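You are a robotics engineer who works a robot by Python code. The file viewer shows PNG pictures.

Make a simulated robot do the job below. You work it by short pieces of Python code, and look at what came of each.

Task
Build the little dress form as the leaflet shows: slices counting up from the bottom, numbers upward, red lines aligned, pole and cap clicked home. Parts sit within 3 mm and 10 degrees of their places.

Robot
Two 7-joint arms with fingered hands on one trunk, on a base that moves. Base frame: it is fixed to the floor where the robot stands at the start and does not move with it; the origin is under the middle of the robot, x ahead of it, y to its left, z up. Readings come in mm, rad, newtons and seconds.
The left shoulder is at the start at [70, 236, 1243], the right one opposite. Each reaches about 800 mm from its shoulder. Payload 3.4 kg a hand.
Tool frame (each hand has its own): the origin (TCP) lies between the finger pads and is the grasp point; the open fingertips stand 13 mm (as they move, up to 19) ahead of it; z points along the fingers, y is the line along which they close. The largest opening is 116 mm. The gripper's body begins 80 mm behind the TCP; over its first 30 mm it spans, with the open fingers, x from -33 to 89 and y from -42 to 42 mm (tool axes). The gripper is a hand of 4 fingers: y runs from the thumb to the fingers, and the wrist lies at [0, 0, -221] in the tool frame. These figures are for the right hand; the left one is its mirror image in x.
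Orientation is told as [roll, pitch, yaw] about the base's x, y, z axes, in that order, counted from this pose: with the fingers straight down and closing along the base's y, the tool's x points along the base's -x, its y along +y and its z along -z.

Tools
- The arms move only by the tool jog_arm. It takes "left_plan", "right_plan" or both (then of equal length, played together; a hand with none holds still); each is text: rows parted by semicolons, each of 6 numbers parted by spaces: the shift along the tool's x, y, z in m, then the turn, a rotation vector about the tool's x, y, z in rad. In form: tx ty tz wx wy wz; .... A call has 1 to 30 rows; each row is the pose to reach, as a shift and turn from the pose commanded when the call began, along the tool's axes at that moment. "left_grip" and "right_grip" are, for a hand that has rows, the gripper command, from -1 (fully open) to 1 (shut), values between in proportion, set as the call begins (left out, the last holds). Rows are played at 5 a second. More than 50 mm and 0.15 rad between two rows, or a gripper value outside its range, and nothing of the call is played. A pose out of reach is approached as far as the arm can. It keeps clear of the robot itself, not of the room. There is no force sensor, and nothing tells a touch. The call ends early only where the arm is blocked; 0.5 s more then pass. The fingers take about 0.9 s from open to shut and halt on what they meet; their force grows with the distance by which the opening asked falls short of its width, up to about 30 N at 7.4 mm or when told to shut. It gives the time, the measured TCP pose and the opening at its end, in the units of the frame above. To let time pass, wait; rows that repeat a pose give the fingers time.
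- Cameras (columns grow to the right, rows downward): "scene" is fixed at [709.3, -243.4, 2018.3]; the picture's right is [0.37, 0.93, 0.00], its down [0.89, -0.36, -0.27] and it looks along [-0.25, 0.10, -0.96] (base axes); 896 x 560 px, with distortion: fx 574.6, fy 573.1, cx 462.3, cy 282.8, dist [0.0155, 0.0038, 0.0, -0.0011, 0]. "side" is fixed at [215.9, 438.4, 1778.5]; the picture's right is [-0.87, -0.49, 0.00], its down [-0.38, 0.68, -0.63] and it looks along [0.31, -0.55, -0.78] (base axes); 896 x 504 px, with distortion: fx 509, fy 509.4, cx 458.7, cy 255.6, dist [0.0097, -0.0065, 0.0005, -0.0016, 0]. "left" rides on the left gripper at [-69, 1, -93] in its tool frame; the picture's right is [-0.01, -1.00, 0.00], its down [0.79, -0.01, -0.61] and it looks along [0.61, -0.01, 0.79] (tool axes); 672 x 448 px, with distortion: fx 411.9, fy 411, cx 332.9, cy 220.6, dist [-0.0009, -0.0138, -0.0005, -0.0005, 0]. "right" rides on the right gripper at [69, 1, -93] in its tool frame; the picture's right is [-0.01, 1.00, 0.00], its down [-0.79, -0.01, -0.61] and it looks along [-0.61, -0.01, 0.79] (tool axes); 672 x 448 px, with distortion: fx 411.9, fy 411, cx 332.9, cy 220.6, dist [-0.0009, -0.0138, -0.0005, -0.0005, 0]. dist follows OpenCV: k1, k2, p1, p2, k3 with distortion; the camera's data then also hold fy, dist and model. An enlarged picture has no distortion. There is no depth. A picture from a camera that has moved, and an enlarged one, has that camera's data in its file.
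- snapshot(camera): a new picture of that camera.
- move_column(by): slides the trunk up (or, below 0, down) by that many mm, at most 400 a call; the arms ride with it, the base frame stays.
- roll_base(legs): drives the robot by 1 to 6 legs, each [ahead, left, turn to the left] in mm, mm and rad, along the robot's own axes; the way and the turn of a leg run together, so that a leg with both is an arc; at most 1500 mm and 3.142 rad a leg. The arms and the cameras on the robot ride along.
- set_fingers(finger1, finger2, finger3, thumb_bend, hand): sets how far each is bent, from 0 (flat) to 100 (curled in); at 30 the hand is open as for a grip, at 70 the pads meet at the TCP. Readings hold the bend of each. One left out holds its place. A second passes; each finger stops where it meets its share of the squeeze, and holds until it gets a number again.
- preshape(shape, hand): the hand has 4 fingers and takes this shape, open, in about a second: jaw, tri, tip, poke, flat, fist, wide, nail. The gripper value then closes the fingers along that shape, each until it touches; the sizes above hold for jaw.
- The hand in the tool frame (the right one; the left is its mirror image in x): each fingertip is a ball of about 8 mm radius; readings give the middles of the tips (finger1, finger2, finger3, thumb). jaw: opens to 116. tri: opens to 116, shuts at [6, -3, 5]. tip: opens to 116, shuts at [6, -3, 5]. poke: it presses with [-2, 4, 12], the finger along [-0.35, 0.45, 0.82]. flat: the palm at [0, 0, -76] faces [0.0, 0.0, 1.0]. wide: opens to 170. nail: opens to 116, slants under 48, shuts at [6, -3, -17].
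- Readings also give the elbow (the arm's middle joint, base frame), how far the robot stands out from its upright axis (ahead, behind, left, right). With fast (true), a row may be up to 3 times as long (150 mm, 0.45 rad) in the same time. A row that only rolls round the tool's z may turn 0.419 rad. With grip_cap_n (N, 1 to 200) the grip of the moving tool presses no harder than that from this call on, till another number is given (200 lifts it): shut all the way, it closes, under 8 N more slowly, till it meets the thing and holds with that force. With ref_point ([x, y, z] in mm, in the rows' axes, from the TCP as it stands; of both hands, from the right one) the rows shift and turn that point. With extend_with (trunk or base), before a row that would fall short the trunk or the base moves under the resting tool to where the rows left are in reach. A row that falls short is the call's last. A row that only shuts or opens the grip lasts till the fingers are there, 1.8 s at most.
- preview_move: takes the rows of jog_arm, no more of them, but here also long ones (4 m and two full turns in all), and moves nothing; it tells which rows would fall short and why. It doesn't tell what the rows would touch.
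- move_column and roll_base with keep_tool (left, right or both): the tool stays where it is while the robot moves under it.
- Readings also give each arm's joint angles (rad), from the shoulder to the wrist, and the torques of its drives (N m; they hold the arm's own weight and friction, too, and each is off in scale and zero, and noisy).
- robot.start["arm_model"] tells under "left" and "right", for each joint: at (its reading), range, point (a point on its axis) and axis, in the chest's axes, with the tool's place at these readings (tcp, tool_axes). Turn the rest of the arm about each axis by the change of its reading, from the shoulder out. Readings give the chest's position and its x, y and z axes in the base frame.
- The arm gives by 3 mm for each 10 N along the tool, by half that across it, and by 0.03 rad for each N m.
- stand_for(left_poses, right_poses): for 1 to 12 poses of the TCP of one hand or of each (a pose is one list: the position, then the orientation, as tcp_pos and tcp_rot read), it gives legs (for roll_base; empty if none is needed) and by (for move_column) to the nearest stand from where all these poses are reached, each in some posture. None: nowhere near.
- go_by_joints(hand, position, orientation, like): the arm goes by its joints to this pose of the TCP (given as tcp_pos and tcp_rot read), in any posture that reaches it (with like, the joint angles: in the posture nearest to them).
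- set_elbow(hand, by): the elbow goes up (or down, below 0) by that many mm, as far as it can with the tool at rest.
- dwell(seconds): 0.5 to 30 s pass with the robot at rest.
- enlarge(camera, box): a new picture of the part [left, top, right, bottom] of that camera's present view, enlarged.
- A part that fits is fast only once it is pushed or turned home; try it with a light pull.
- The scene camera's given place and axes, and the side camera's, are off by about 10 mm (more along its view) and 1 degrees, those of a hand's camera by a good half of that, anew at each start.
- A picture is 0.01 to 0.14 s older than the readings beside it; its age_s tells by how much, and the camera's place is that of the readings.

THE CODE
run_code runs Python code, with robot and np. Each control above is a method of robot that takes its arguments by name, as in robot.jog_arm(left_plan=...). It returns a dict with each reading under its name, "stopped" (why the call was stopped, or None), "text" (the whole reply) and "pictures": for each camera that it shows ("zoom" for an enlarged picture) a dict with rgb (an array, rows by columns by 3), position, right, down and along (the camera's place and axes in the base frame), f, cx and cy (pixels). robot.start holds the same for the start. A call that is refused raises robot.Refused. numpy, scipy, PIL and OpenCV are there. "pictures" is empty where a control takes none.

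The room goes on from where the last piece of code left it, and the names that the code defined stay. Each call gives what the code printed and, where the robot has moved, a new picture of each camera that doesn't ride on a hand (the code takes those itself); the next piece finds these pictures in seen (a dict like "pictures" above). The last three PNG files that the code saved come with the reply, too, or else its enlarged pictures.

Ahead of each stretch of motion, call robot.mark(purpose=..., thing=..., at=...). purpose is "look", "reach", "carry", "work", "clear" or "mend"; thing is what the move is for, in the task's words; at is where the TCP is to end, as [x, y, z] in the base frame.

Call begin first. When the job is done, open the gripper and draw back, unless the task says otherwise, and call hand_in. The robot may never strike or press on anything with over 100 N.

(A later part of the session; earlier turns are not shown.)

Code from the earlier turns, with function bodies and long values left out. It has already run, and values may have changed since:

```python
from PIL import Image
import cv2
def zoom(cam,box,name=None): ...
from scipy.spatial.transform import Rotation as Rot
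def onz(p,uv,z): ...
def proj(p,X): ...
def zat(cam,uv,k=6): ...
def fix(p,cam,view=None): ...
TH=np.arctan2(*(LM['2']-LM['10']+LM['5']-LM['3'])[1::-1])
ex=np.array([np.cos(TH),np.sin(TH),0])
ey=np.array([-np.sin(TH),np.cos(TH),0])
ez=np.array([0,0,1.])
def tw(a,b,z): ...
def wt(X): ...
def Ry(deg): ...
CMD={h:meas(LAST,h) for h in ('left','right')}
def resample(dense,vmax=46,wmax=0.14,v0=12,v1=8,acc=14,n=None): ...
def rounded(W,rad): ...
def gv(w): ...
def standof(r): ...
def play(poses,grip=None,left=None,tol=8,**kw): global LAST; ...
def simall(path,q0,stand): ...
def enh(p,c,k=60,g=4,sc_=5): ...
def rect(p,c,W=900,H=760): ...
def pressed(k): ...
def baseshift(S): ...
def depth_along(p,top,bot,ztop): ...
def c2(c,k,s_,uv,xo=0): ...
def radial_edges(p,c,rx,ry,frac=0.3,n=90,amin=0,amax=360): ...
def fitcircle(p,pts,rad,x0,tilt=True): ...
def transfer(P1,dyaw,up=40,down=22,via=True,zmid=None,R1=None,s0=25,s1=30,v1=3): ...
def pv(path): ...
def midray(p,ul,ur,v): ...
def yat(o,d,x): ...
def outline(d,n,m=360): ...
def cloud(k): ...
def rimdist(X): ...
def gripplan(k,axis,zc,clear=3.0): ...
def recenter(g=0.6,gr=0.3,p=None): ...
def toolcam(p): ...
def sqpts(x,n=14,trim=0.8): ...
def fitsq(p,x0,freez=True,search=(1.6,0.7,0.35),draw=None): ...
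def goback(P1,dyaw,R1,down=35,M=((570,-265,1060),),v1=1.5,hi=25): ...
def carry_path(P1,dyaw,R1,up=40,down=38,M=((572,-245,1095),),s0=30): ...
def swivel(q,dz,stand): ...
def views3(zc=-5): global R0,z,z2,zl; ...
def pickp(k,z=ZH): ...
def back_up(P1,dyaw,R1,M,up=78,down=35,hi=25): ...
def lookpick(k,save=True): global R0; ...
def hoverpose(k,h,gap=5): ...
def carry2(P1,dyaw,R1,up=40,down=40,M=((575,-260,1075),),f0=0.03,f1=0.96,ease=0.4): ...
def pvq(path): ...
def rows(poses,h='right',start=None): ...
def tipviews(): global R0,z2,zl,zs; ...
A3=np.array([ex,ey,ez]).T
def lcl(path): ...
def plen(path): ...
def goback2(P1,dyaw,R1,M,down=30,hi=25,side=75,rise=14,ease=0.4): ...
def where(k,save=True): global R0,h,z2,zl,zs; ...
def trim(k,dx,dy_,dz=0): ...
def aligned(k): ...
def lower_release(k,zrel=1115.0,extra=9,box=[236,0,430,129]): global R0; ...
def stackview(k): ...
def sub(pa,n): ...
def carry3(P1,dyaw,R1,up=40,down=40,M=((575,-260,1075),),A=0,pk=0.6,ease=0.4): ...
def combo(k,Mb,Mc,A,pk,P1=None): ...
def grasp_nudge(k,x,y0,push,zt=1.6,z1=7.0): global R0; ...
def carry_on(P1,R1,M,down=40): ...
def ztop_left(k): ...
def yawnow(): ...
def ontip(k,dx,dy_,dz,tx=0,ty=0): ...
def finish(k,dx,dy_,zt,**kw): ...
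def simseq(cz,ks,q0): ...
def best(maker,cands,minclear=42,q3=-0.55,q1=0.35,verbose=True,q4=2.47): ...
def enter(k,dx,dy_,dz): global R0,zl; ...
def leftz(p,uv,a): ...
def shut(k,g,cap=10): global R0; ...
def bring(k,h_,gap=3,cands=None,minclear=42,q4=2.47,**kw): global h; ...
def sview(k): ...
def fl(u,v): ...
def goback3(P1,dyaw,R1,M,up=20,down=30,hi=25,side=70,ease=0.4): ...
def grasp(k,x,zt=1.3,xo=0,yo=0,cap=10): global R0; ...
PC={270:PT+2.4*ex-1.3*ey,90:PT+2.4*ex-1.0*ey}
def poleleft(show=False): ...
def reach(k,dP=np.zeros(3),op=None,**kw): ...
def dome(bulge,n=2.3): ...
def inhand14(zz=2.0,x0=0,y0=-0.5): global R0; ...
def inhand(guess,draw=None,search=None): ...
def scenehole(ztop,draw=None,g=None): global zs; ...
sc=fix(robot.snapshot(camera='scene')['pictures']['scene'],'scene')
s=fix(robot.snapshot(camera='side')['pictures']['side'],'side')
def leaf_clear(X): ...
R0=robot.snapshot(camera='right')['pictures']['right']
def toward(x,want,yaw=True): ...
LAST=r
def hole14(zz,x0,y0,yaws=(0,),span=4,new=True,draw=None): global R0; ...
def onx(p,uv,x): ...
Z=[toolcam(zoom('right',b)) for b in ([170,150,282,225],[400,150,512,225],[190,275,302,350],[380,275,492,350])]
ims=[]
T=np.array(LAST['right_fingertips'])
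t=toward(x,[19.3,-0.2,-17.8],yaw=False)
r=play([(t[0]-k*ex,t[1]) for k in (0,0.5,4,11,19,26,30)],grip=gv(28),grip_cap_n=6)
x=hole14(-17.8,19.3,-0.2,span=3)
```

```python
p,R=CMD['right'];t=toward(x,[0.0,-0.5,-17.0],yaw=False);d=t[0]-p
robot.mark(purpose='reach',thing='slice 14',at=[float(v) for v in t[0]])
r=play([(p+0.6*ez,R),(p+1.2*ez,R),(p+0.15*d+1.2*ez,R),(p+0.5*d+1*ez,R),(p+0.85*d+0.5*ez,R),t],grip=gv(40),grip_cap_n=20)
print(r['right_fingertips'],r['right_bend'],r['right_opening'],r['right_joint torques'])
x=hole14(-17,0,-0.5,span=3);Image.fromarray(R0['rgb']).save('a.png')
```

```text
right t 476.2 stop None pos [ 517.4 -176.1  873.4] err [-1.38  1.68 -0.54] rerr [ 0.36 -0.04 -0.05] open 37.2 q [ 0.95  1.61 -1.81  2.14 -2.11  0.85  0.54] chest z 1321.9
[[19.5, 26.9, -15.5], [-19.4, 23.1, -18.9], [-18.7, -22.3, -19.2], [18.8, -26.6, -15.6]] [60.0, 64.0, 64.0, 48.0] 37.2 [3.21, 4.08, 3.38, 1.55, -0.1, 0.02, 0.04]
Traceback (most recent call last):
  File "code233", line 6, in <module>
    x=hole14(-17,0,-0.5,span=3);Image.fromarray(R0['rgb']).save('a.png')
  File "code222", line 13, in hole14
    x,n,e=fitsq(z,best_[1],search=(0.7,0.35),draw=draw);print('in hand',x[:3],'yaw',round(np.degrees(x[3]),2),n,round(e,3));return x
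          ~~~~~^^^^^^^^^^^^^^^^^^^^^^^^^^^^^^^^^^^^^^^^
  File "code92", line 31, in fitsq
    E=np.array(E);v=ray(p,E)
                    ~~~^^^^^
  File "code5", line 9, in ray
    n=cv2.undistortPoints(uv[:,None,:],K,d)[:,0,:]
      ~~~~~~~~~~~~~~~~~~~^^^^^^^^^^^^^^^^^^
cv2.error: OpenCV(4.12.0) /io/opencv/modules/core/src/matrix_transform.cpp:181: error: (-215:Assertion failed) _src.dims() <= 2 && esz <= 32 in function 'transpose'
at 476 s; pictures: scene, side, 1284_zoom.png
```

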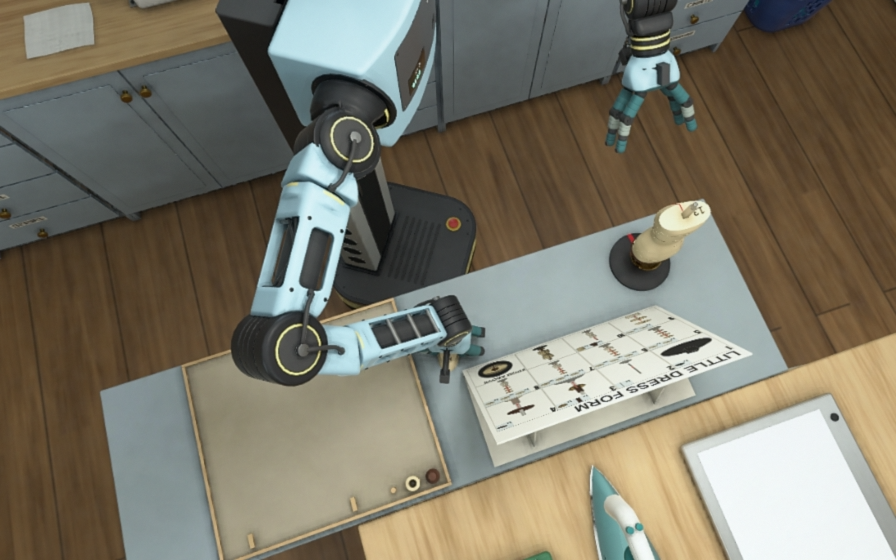

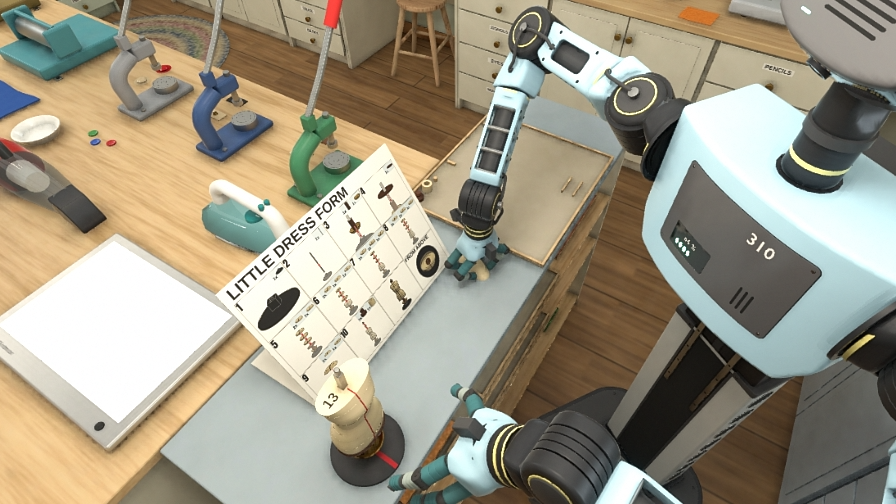

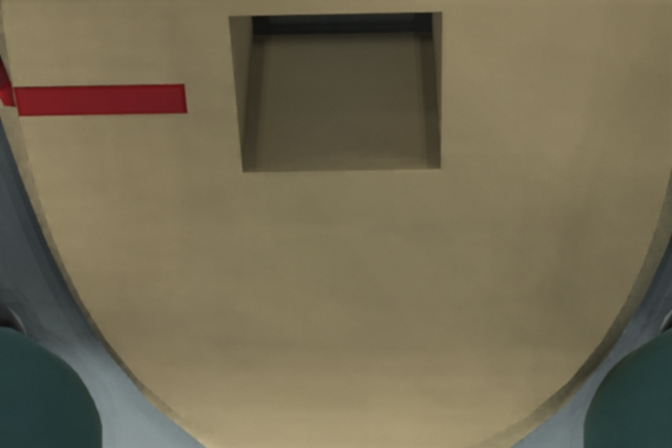

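```python
x=hole14(-17,9,-0.3,span=2);Image.fromarray(R0['rgb']).save('a.png')
print(robot.preview_move(right_plan='0 0 0 0 0 0')['text'])
print(wt(CMD['right'][0]+CMD['right'][1]@x[:3]))
```

```text
in hand [ 10.05  -0.31 -17.52] yaw -1.34 56 0.009
every row is in reach
right fingertips at the last pose, as now bent (base frame): [[524.0, -209.0, 889.0], [491.0, -189.0, 893.0], [510.0, -147.0, 893.0], [546.0, -160.0, 890.0]]
[ 86.55 134.77 891.45]
at 476 s; pictures: scene, side, a.png
```

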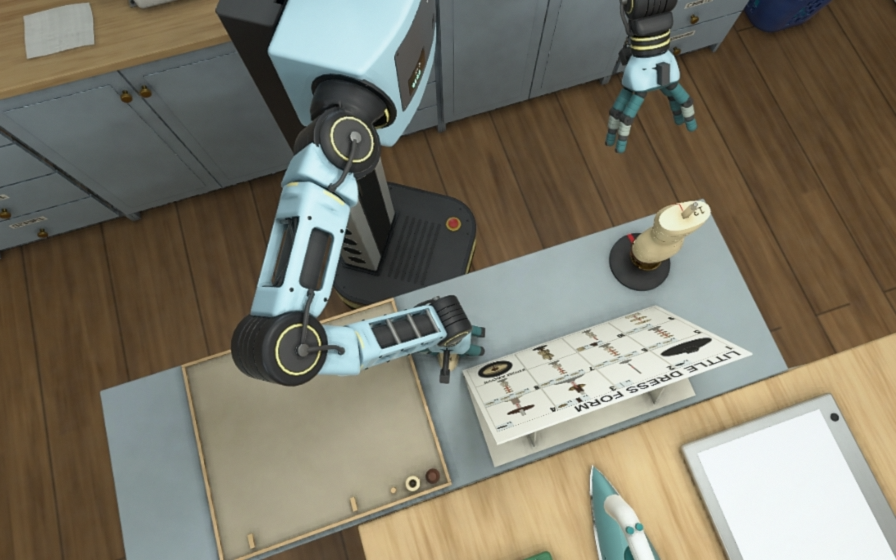

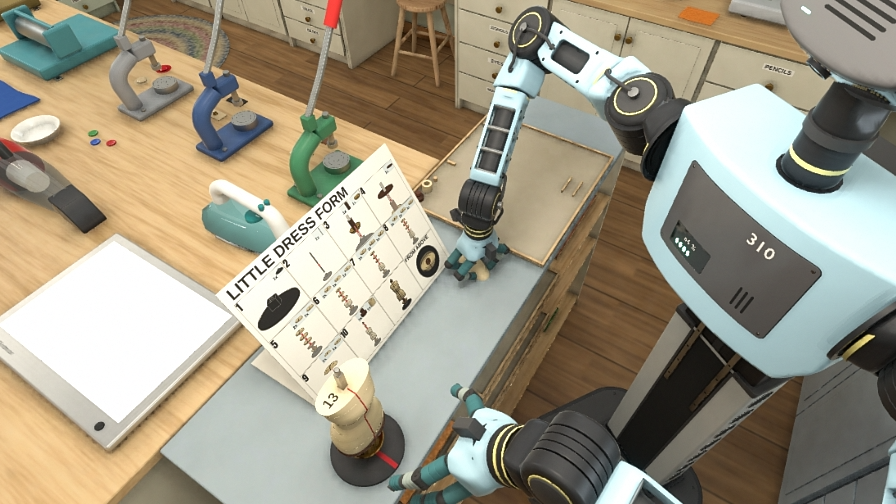

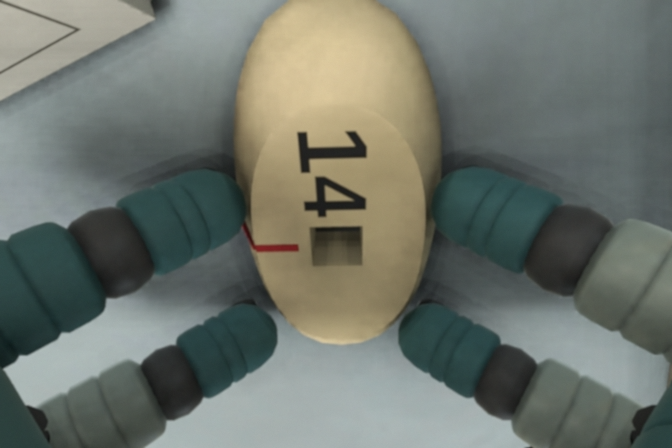

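```python
p,R=CMD['right'];t=toward(x,[0.0,-0.5,-15.5]);d=t[0]-p
robot.mark(purpose='reach',thing='slice 14',at=[float(v) for v in t[0]])
r=play([(p+1.0*ez,R),(p+2.2*ez,R),(p+2.5*ez,R),(p+0.15*d+2.2*ez,R),(p+0.6*d+1*ez,t[1]),t],grip=gv(46))
print(r['right_fingertips'],r['right_bend'],r['right_opening'],r['right_joint torques'])
R0=robot.snapshot(camera='right')['pictures']['right'];Image.fromarray(R0['rgb']).save('a.png')
x=hole14(-15.5,1,-0.5,span=4)
```

```text
right t 478.2 stop None pos [ 527.1 -179.9  876. ] err [-0.76  2.24  0.05] rerr [-0.13 -0.01 -0.42] open 46.7 q [ 0.95  1.62 -1.8   2.12 -2.08  0.85  0.47] chest z 1321.9
[[18.2, 28.8, -12.9], [-19.5, 28.3, -14.4], [-18.8, -27.9, -14.0], [18.9, -27.8, -14.2]] [57.0, 59.0, 58.0, 48.0] 46.7 [2.4, 5.25, 3.32, 0.88, -0.26, -0.08, -0.01]
in hand [ -0.18  -1.35 -15.46] yaw -0.74 56 0.014
at 478 s; pictures: scene, side, a.png
```

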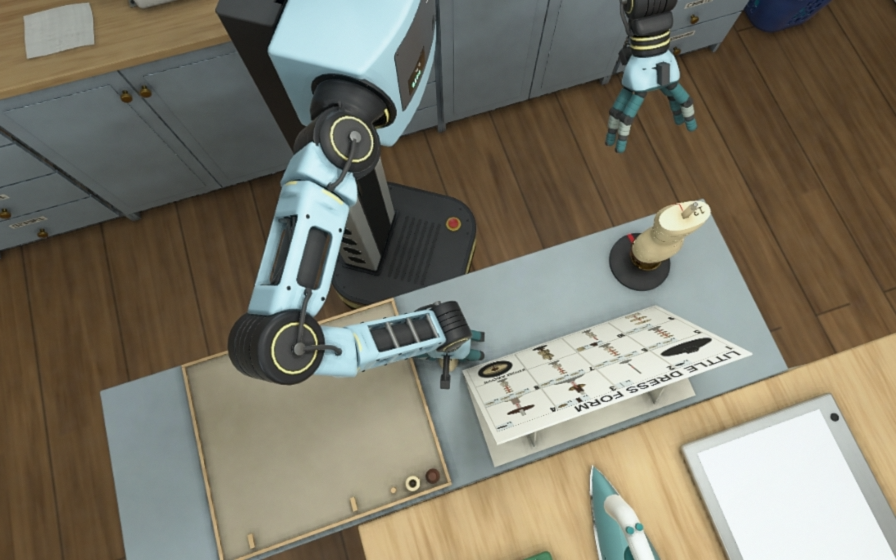

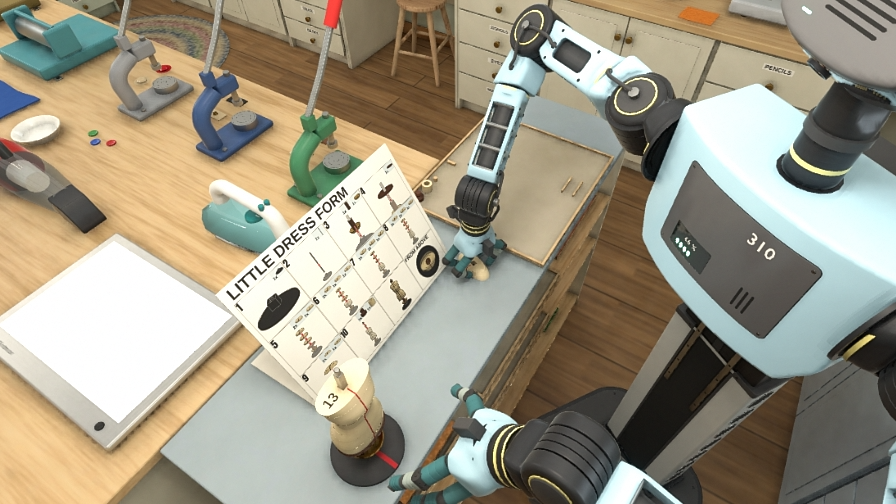

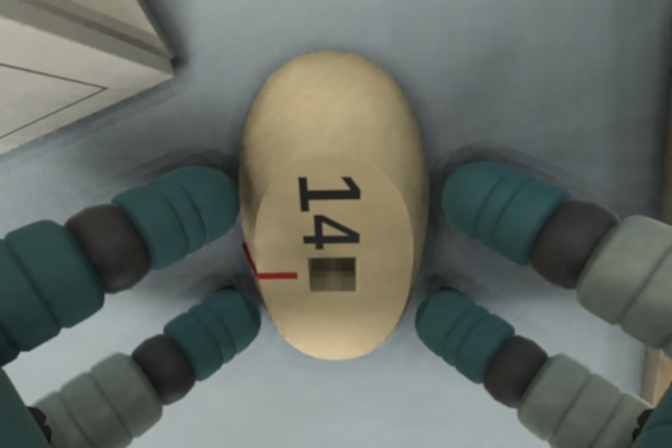

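```python
p,R=CMD['right'];t=toward(x,[0.0,-0.6,x[2]-8.0],yaw=False);d=t[0]-p
robot.mark(purpose='reach',thing='slice 14',at=[float(v) for v in t[0]])
r=play([(p+k*d,R) for k in (0.15,0.45,0.75,1)],grip=gv(34),tol=30)
print(r['right_fingertips'],r['right_bend'],r['right_opening'],r['right_joint torques'])
x=hole14(-19.5,0,-0.6,span=2);A_=R0['rgb'].copy()
r=play([t],grip=1,grip_cap_n=20,tol=30)
print(r['right_fingertips'],r['right_bend'],r['right_opening'],r['right_joint torques'])
R0=robot.snapshot(camera='right')['pictures']['right'];Image.fromarray(np.hstack([A_,R0['rgb']])).save('a.png')
x=hole14(-22,0,-0.6,span=3)
z=zoom('side',[455,245,505,285]);Image.fromarray(z['rgb']).save('b.png')
```

```text
right t 479.6 stop None pos [ 528.8 -179.8  871.9] err [0.82 1.58 3.95] rerr [ 0.03 -0.08  0.04] open 32.0 q [ 0.94  1.6  -1.8   2.1  -2.08  0.84  0.47] chest z 1321.4
[[18.9, 24.3, -18.2], [-18.9, 25.3, -17.6], [-18.7, -23.3, -17.6], [19.1, -23.6, -17.5]] [62.0, 62.0, 62.0, 48.0] 32.0 [1.65, 3.1, 1.77, 1.53, 0.1, -0.44, -0.04]
in hand [ -0.51  -0.15 -20.15] yaw -0.3 56 0.013
right t 480.1 stop None pos [ 528.6 -178.4  870.8] err [0.62 2.98 2.85] rerr [ 0.03 -0.08  0.04] open 31.8 q [ 0.94  1.6  -1.8   2.09 -2.08  0.84  0.47] chest z 1321.2
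[[18.5, 24.7, -17.9], [-19.2, 23.9, -18.1], [-18.5, -23.4, -17.6], [18.3, -22.8, -18.2]] [63.0, 63.0, 63.0, 48.0] 31.8 [1.4, 3.05, 1.83, 1.4, -0.04, -0.27, 0.03]
in hand [ -0.67  -0.09 -20.56] yaw -0.34 56 0.005
at 480 s; pictures: scene, side, a.png, b.png
```

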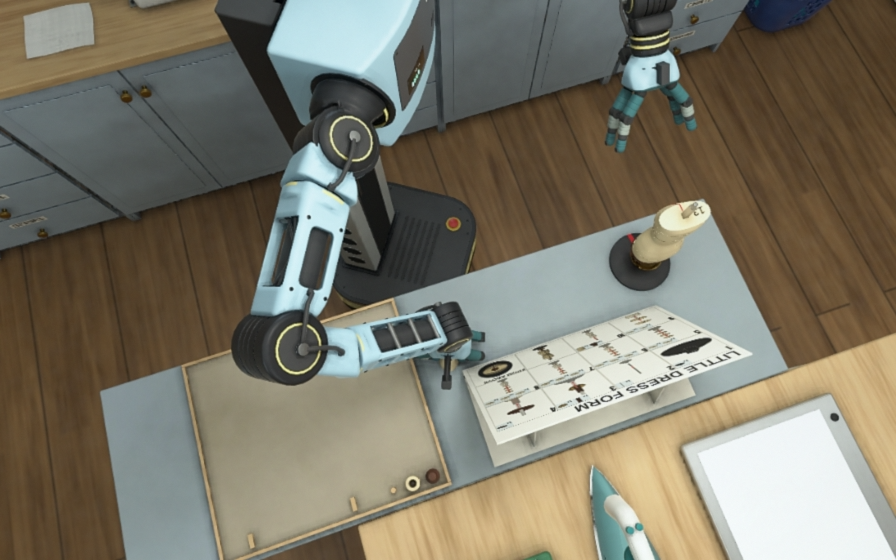

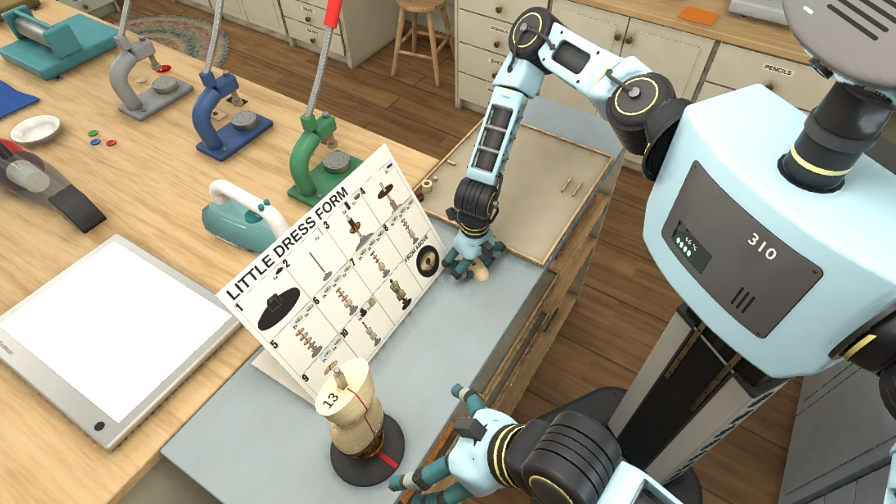

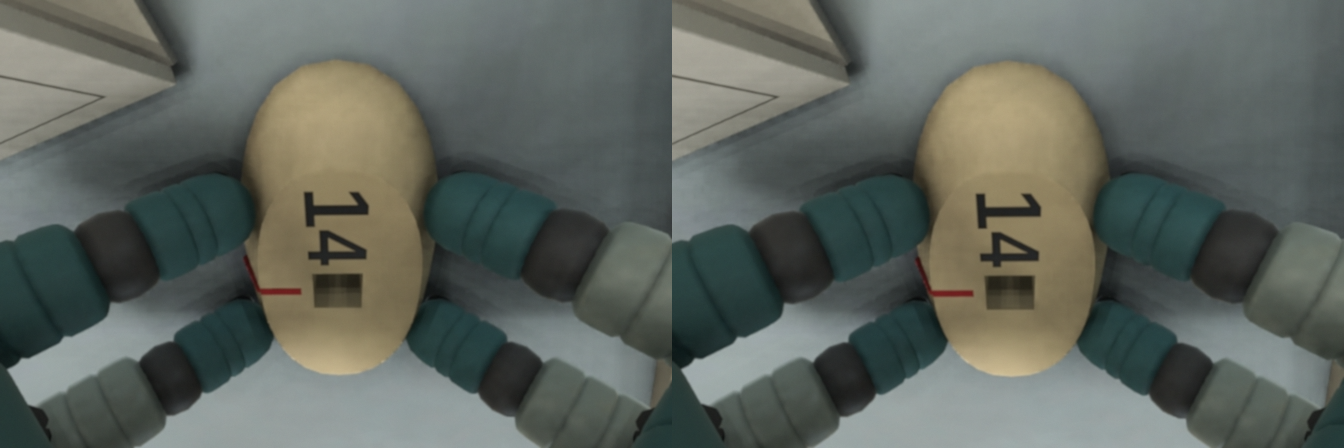

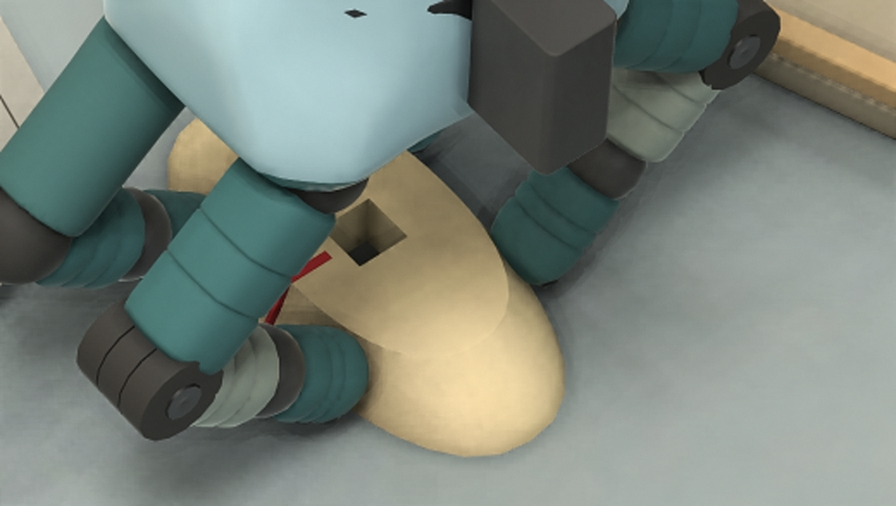

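```python
r=robot.dwell(seconds=1.0);LAST=r
print(r['right_fingertips'],r['right_bend'],r['right_opening'],r['right_joint torques'],r['right_tcp_pos'])
x=hole14(-20.6,-0.6,-0.1,span=2);Image.fromarray(R0['rgb']).save('a.png')
```

```text
[[18.5, 24.7, -17.9], [-19.2, 23.9, -18.1], [-18.5, -23.4, -17.6], [18.3, -22.8, -18.2]] [63.0, 63.0, 63.0, 48.0] 31.8 [1.52, 3.22, 1.82, 1.39, 0.13, -0.23, -0.02] [528.6, -178.4, 870.8]
in hand [ -0.63  -0.12 -20.83] yaw -0.41 56 0.012
at 481 s; pictures: scene, side, a.png
```

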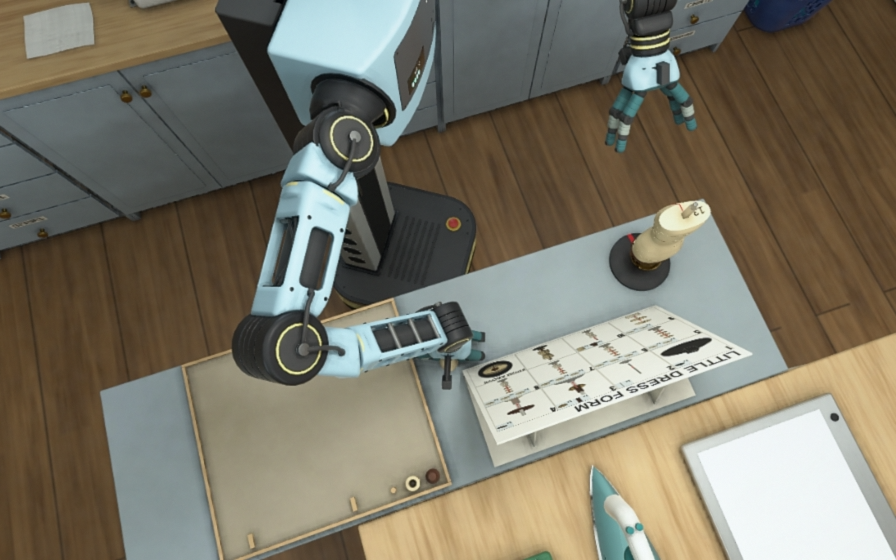

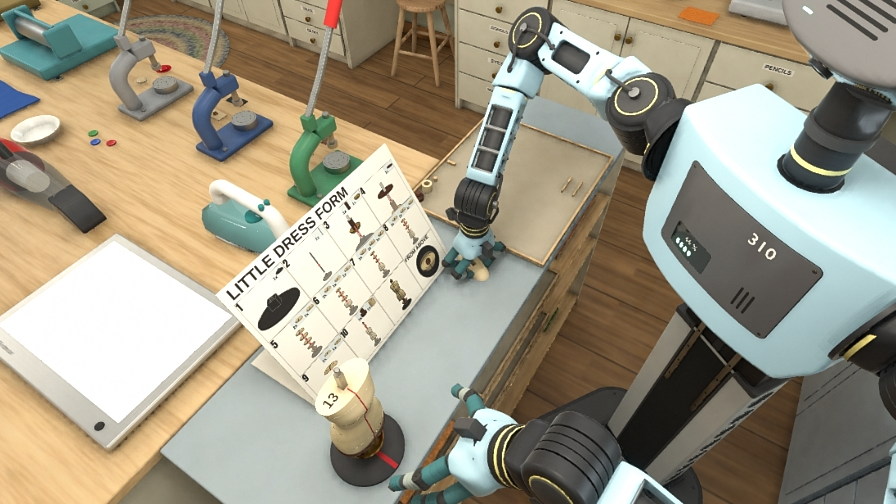

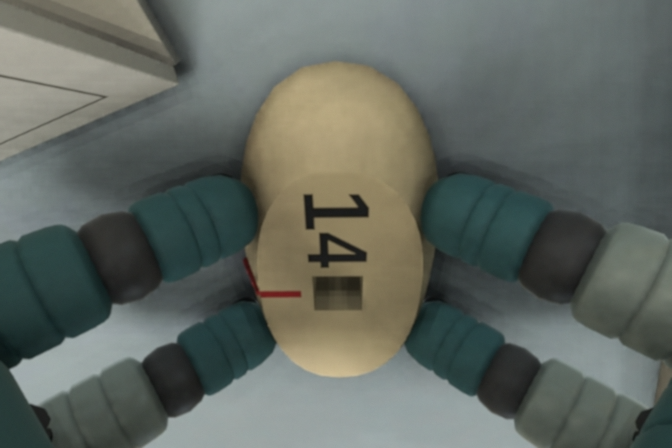

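```python
p,R=CMD['right'];t=(p+14*ez,R)
robot.mark(purpose='carry',thing='slice 14',at=[float(v) for v in t[0]])
r=play([(p+k*ez,R) for k in (1.5,3.5,6,10,14)])
print(r['right_fingertips'],r['right_bend'],r['right_opening'],r['right_joint torques'])
R0=robot.snapshot(camera='right')['pictures']['right'];Image.fromarray(R0['rgb']).save('a.png')
z=zoom('side',[455,243,505,283]);Image.fromarray(z['rgb']).save('b.png')
```

```text
right t 482.6 stop None pos [ 527.3 -179.2  881.3] err [-0.68  2.18 -0.65] rerr [-0.02 -0.05  0.04] open 22.9 q [ 0.95  1.63 -1.78  2.13 -2.07  0.87  0.46] chest z 1321.5
[[18.3, 17.3, -19.7], [-19.0, 17.2, -20.0], [-18.4, -17.0, -20.5], [18.8, -18.6, -19.4]] [70.0, 70.0, 70.0, 48.0] 22.9 [3.08, 4.34, 3.14, 1.35, 0.0, 0.01, 0.0]
at 483 s; pictures: scene, side, a.png, b.png
```

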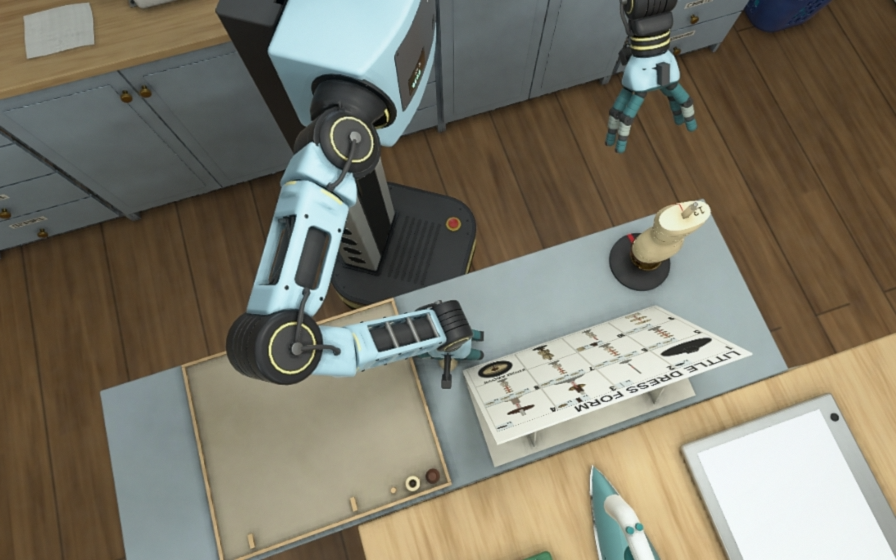

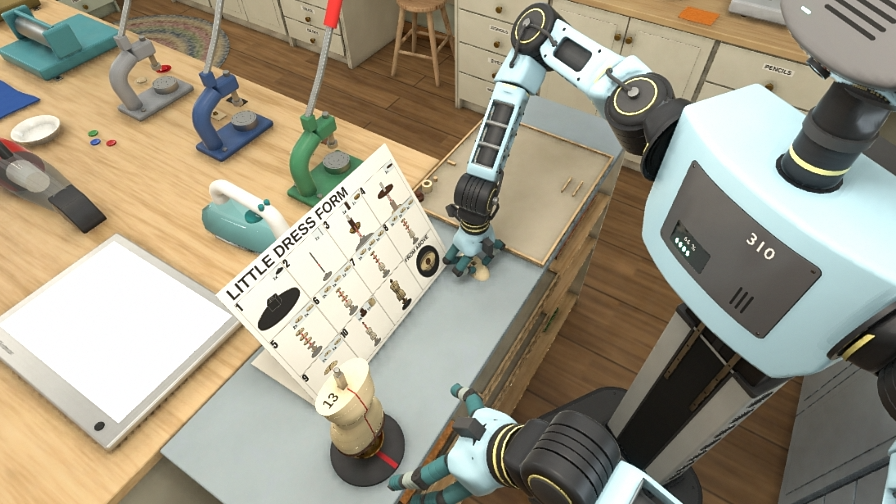

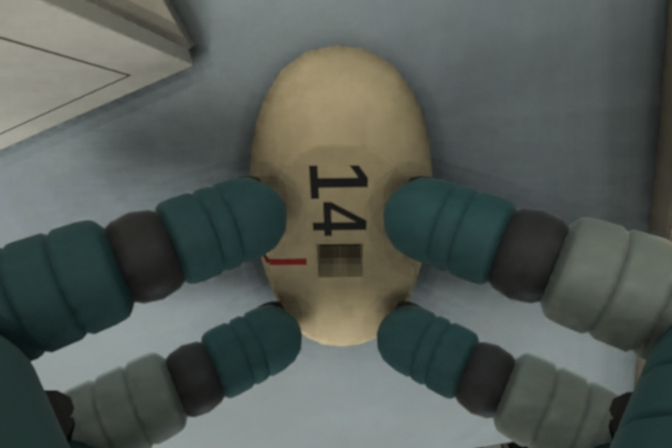

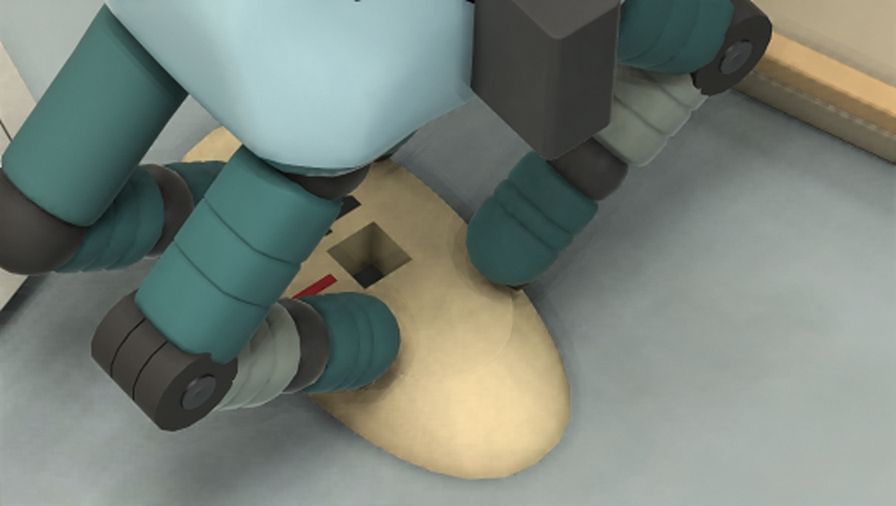

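```python
x=hole14(-10.3,-0.6,0.5,span=3);print('slice',wt(CMD['right'][0]+CMD['right'][1]@x[:3]))
c=tw(-46,220,880.4)
e1=fix(zat('scene',proj(sc,c),5),'scene');e2=fix(zat('side',proj(s,c),5),'side')
ims=[]
for z in (e1,e2):
    im=z['rgb'].copy()
    for b_ in (150,200,250,300):
        for a_ in (-40,-45,-50):
            u=proj(z,tw(a_,b_,880.4));cv2.circle(im,tuple(int(round(v)) for v in u),1,(255,0,0),-1)
    ims.append(im[:500])
Image.fromarray(np.hstack(ims)).save('a.png')
```

```text
in hand [ -0.49   0.45 -10.4 ] yaw -0.59 56 0.011
slice [ 85.85 134.82 892.36]
at 483 s; pictures: a.png
```

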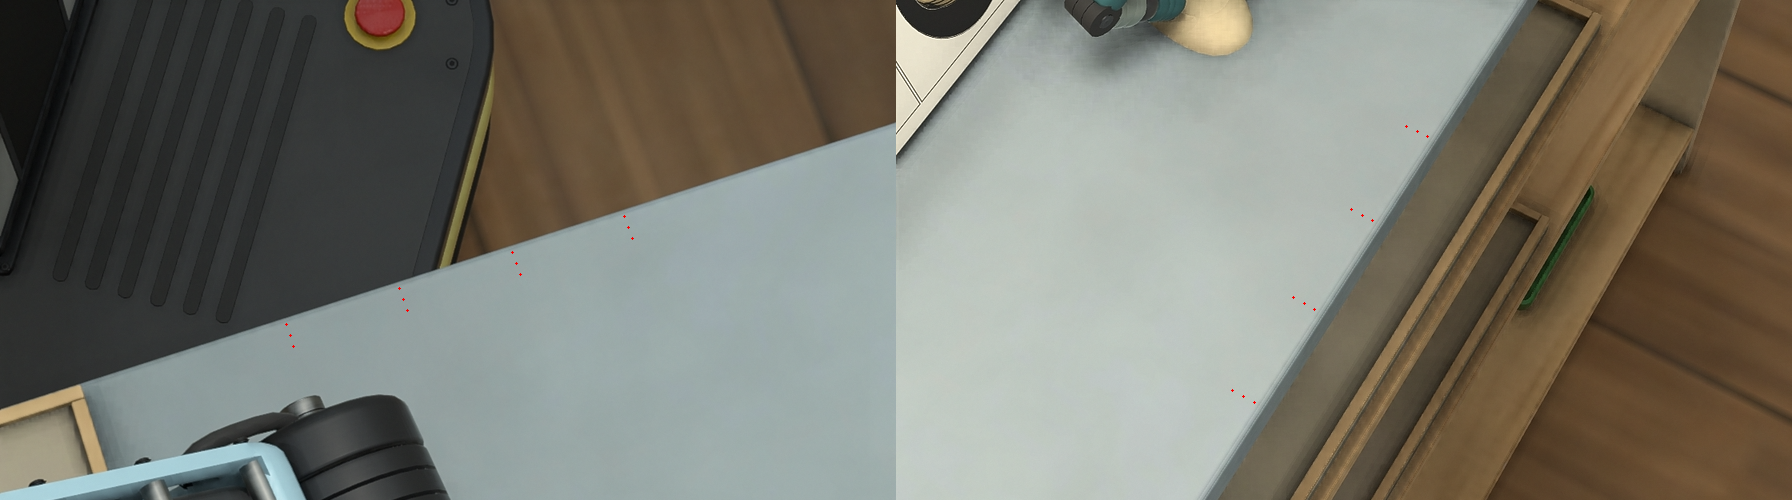

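```python
st=standof(LAST);p,R=CMD['right'];S=p+R@x[:3];yw0=np.degrees(np.arctan2(R[1,0],R[0,0])-TH)+180-np.degrees(x[3]);print(yw0)
TILT=18
def Rt(yaw=270,tilt=TILT): return Rot.from_rotvec(-np.radians(tilt)*ey).as_matrix()@Ry(yaw)
print(Rt()@A3 if False else (A3.T@Rt()).round(2))
def dragpath(S,yw0,bend,vmax=22):
    E_=tw(-39.2,bend,S[2]);P,s_=rounded([S,tw(20,bend-10,S[2]),E_],[60]);u=np.clip((s_-12)/(s_[-1]-12-18),0,1);u=0.6*u+0.4*(3*u*u-2*u**3)
    return resample([(a+4.2*ez,Ry(yw0+(270-yw0)*k)) for a,k in zip(P,u)],vmax=vmax,wmax=0.13,v0=3,v1=1.5,acc=3)
for bend in (150,200,260,320):
    pa=dragpath(S,yw0,bend);Q,E=simall(pa,LAST['right_joint angles'],st)
    tl=[(pa[-1][0]-4.5*ez,Rt(270,k)) for k in (6,12,18)];Q2,E2=simall(tl,Q[-1],st)
    P1=PC[270]+22*ez;P,s_=rounded([tl[-1][0],tl[-1][0]+25*ez,tw(30,bend+60,1100),P1+40*ez-70*ey,P1+20*ez,P1],[12,120,60,15])
    ca=resample([(a,Rt()) for a in P],vmax=40,v0=5,v1=1.5,acc=8);Q3,E3=simall(ca,Q2[-1],st)
    print(bend,len(pa),round(lcl(pa)),'drag',Q[-1].round(2),Q[:,3].max().round(2),E.max().round(2),'tilt',Q2[-1].round(2),E2.max().round(2),'carry',Q3.min(0).round(2),Q3.max(0).round(2),E3.max().round(2),round(lcl(ca)))
```

```text
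160.03200807634283
[[ 0.    0.95  0.31]
 [ 1.   -0.   -0.  ]
 [ 0.    0.31 -0.95]]
150 23 16 drag [ 0.84  1.52 -1.82  2.45 -2.44  1.05 -0.96] 2.45 0.0 tilt [ 0.9   1.27 -2.05  2.49 -2.85  1.42 -0.58] 0.1 carry [ 0.91  0.13 -2.31  0.97 -2.84  1.43 -1.4 ] [ 2.26  1.3  -1.95  2.5  -1.35  1.61 -0.59] 52.51 123
200 23 16 drag [ 0.96  1.34 -1.82  2.37 -2.33  1.13 -0.93] 2.37 0.0 tilt [ 0.88  1.13 -1.89  2.4  -2.7   1.48 -0.62] 0.01 carry [ 0.89  0.17 -1.88  0.97 -2.69  1.5  -1.4 ] [ 1.74  1.25 -1.42  2.5  -1.73  1.93 -0.62] 19.18 123
260 23 15 drag [ 1.06  1.14 -1.81  2.23 -2.2   1.18 -0.91] 2.23 0.0 tilt [ 1.02  0.94 -1.88  2.25 -2.53  1.5  -0.62] 0.01 carry [ 1.03  0.16 -1.87  0.97 -2.51  1.51 -1.4 ] [ 1.73  1.08 -1.4   2.4  -1.76  1.94 -0.62] 0.01 123
320 23 14 drag [ 1.13  0.94 -1.79  2.05 -2.09  1.21 -0.92] 2.17 0.0 tilt [ 1.12  0.77 -1.87  2.07 -2.38  1.48 -0.64] 0.01 carry [ 1.13  0.17 -1.87  0.97 -2.37  1.49 -1.4 ] [ 1.75  0.88 -1.44  2.18 -1.75  1.91 -0.64] 0.01 123
at 483 s; pictures: none, as the robot has not moved
```

```python
p,R=CMD['right'];t=toward(x,[3.0,-1,22.0]);d=t[0]-p
robot.mark(purpose='mend',thing='slice 14',at=[float(v) for v in t[0]])
r=play([(p+1*ez,R),(p+5*ez,R),(p+14*ez,R),(p+0.75*d,t[1]),t],grip=gv(44))
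r=robot.preshape(shape='jaw',hand='right');LAST=r;print(r['right_fingertips'],r['right_bend'],r['right_opening'])
x=hole14(22,3,-1,span=3);Image.fromarray(R0['rgb']).save('a.png')
```

```text
right t 484.6 stop None pos [ 523.7 -179.1  912.4] err [-0.5   2.26 -1.96] rerr [-0.05  0.02 -0.03] open 44.6 q [ 0.97  1.72 -1.74  2.23 -2.03  0.94  0.42] chest z 1321.5
[[18.9, 62.9, 5.8], [-19.6, 62.7, 5.1], [-18.6, -63.3, 5.2], [18.7, -64.5, 5.5]] [32.0, 32.0, 32.0, 30.0] 113.7
in hand [ 2.86  1.78 21.14] yaw -0.0 56 0.006
at 485 s; pictures: scene, side, a.png
```

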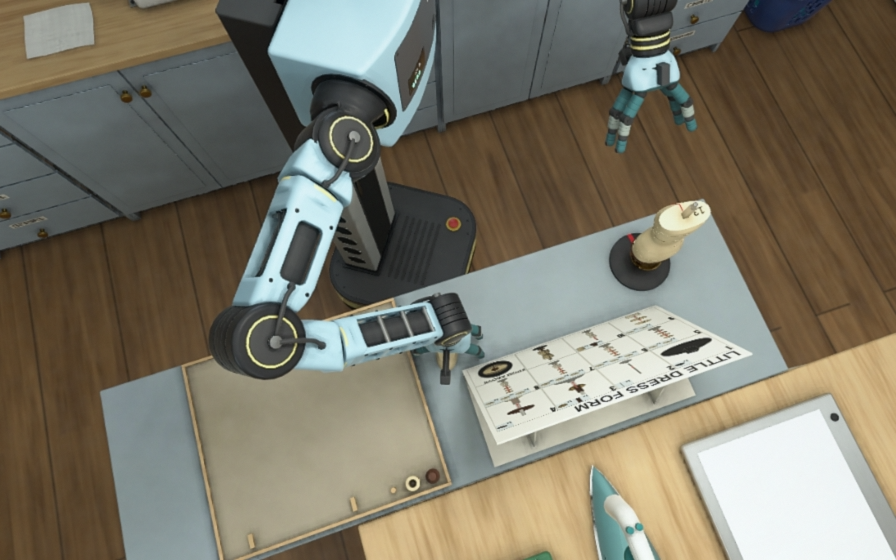

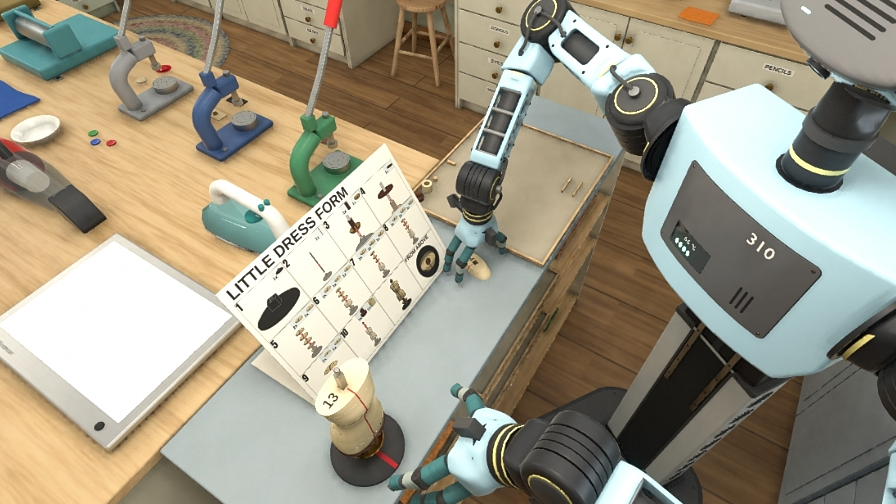

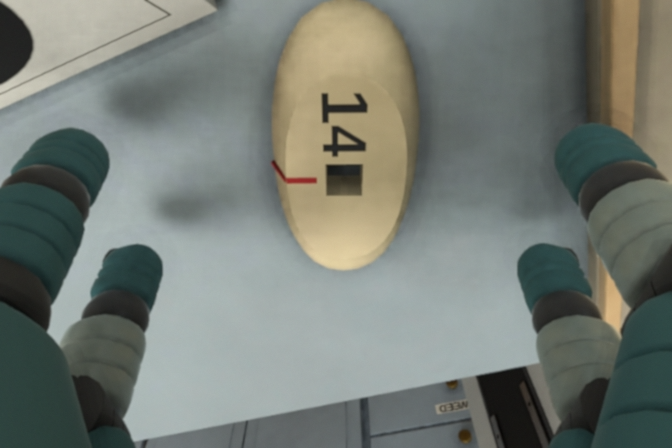

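```python
p,R=CMD['right'];t=toward(x,[0.0,-0.3,4.3]);d=t[0]-p;dh=np.r_[d[:2],0]
robot.mark(purpose='reach',thing='slice 14',at=[float(v) for v in t[0]])
r=play([(p+0.3*dh,R),(p+0.8*dh-1*ez,R),(p+dh-3*ez,R),(t[0]+9.5*ez,R),(t[0]+5*ez,R),(t[0]+1.5*ez,R),(t[0],R)],grip=gv(33),grip_cap_n=6)
print(r['right_fingertips'],r['right_bend'],r['right_opening'])
x=hole14(4.3,0,-0.3,span=2);Image.fromarray(R0['rgb']).save('a.png')
```

```text
right t 487.5 stop None pos [ 526.4 -182.3  897.7] err [0.36 2.08 0.18] rerr [-0.11  0.04 -0.03] open 31.7 q [ 0.95  1.68 -1.75  2.18 -2.04  0.9   0.43] chest z 1321.5
[[18.8, 24.6, 5.3], [-19.1, 24.0, 6.0], [-18.8, -25.3, 5.8], [19.7, -24.2, 4.8]] [59.0, 59.0, 58.0, 59.0] 31.7
in hand [-0.48 -0.15  6.03] yaw -0.12 56 0.01
at 488 s; pictures: scene, side, a.png
```

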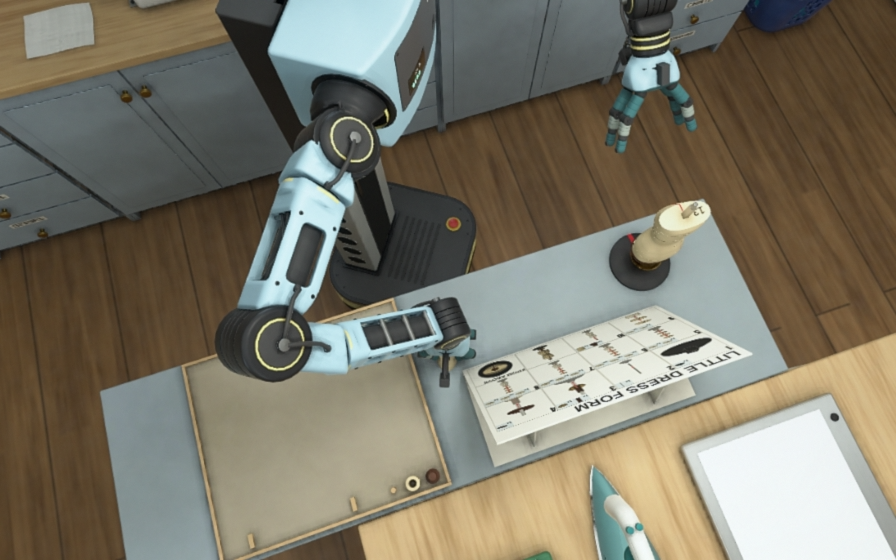

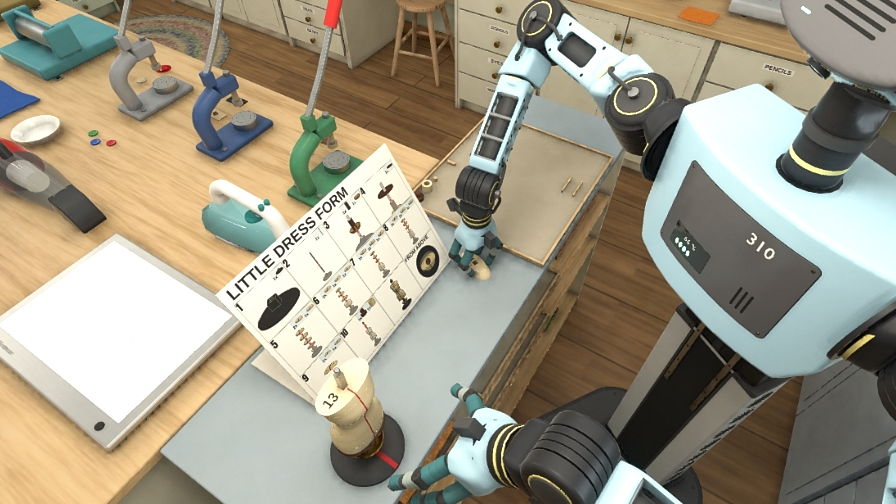

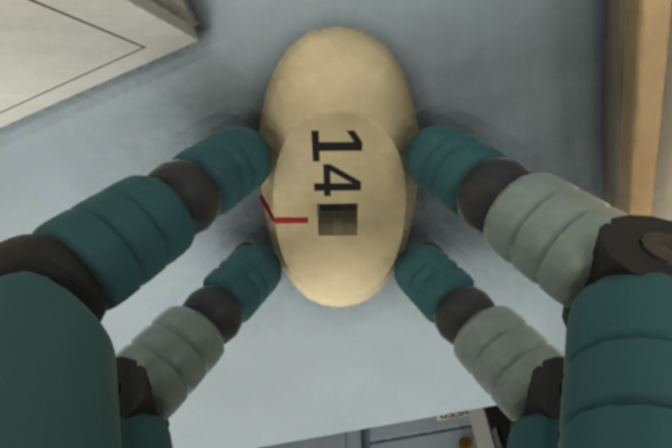

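```python
p,R=CMD['right'];yw0=np.degrees(np.arctan2(R[1,0],R[0,0])-TH)+180
S=p-2.0*ez;E_=tw(-38.0,290,S[2])
P,s_=rounded([S,tw(15,235,S[2]),E_],[80]);u=np.clip((s_-8)/(s_[-1]-8-18),0,1);u=0.6*u+0.4*(3*u*u-2*u**3)
pa=[(p-1.2*ez,R),(S,R)]+resample([(a,Ry(yw0+(270-yw0)*k)) for a,k in zip(P,u)],vmax=22,wmax=0.13,v0=3,v1=1.5,acc=3)
ok=pvq(pa);print(len(pa),ok[:2]);assert ok[0]
robot.mark(purpose='mend',thing='slice 14 to the table edge',at=[float(v) for v in E_])
r=play(pa,grip=gv(29.5),grip_cap_n=5)
print(r['right_fingertips'],r['right_bend'],r['right_opening'])
R0=robot.snapshot(camera='right')['pictures']['right'];Image.fromarray(R0['rgb']).save('a.png')
z=fix(zat('side',proj(s,E_),6),'side');Image.fromarray(z['rgb']).save('b.png')
x=hole14(4.3,0,-0.3,span=3)
```

```text
25 (True, 14)
right t 493.1 stop None pos [410.4 -19.3 896.3] err [-0.45  1.52  0.78] rerr [-0.   -0.11  0.42] open 31.0 q [ 1.12  1.03 -1.81  2.14 -2.14  1.2  -0.91] chest z 1321.8
[[19.1, 21.3, 3.9], [-19.3, 22.3, 3.9], [-18.9, -22.3, 3.8], [18.8, -21.3, 3.9]] [61.0, 61.0, 61.0, 59.0] 31.0
in hand [-0.6  -0.43  5.13] yaw -0.38 56 0.006
at 493 s; pictures: scene, side, a.png, b.png
```

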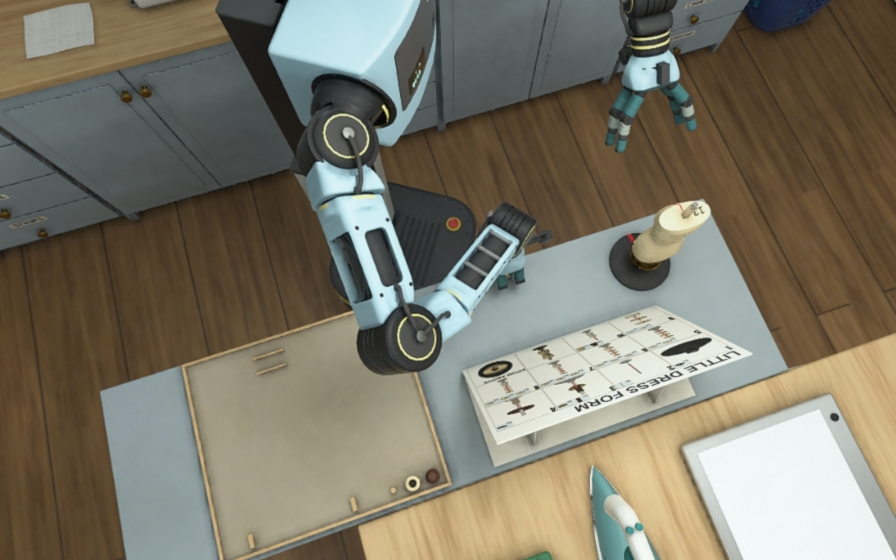

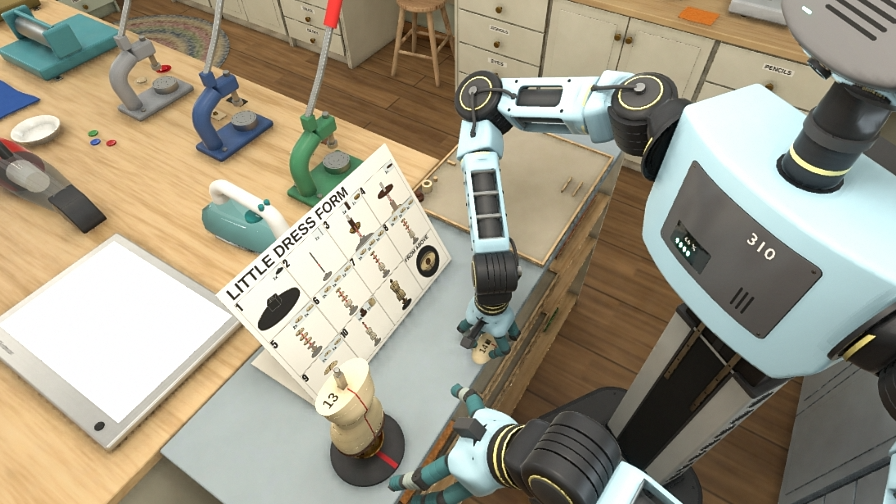

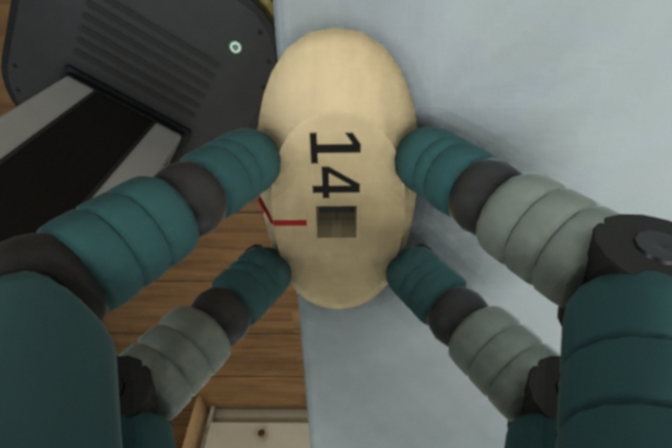

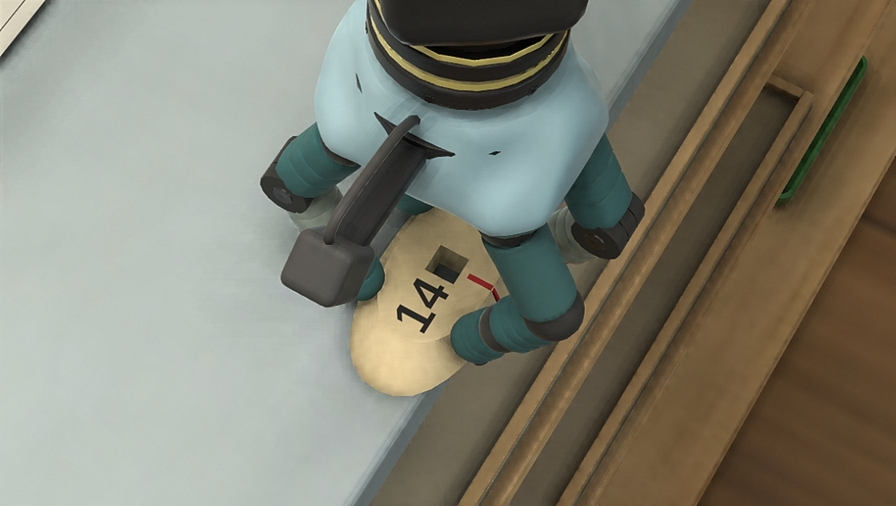

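```python
tc=toolcam(R0);g=R0['rgb'].astype(float)
for v in (8,20,330,380,440):
    row=g[v,255:335].sum(1);i=np.argmax(np.diff(row));print(v,255+i+.5,(onz(tc,(255+i+.5,v),x[2]+12.2+1.5)-x[:3]).round(1))
print(A3.T@CMD['right'][1])
```

```text
8 273.5 [ 49.9 -13.8  13.7]
20 273.5 [ 47.4 -14.   13.7]
330 300.5 [-62.7 -14.4  13.7]
380 305.5 [-97.  -14.2  13.7]
440 266.5 [-152.3  -37.4   13.7]
[[ 0.  1.  0.]
 [ 1. -0.  0.]
 [ 0.  0. -1.]]
at 493 s; pictures: none, as the robot has not moved
```

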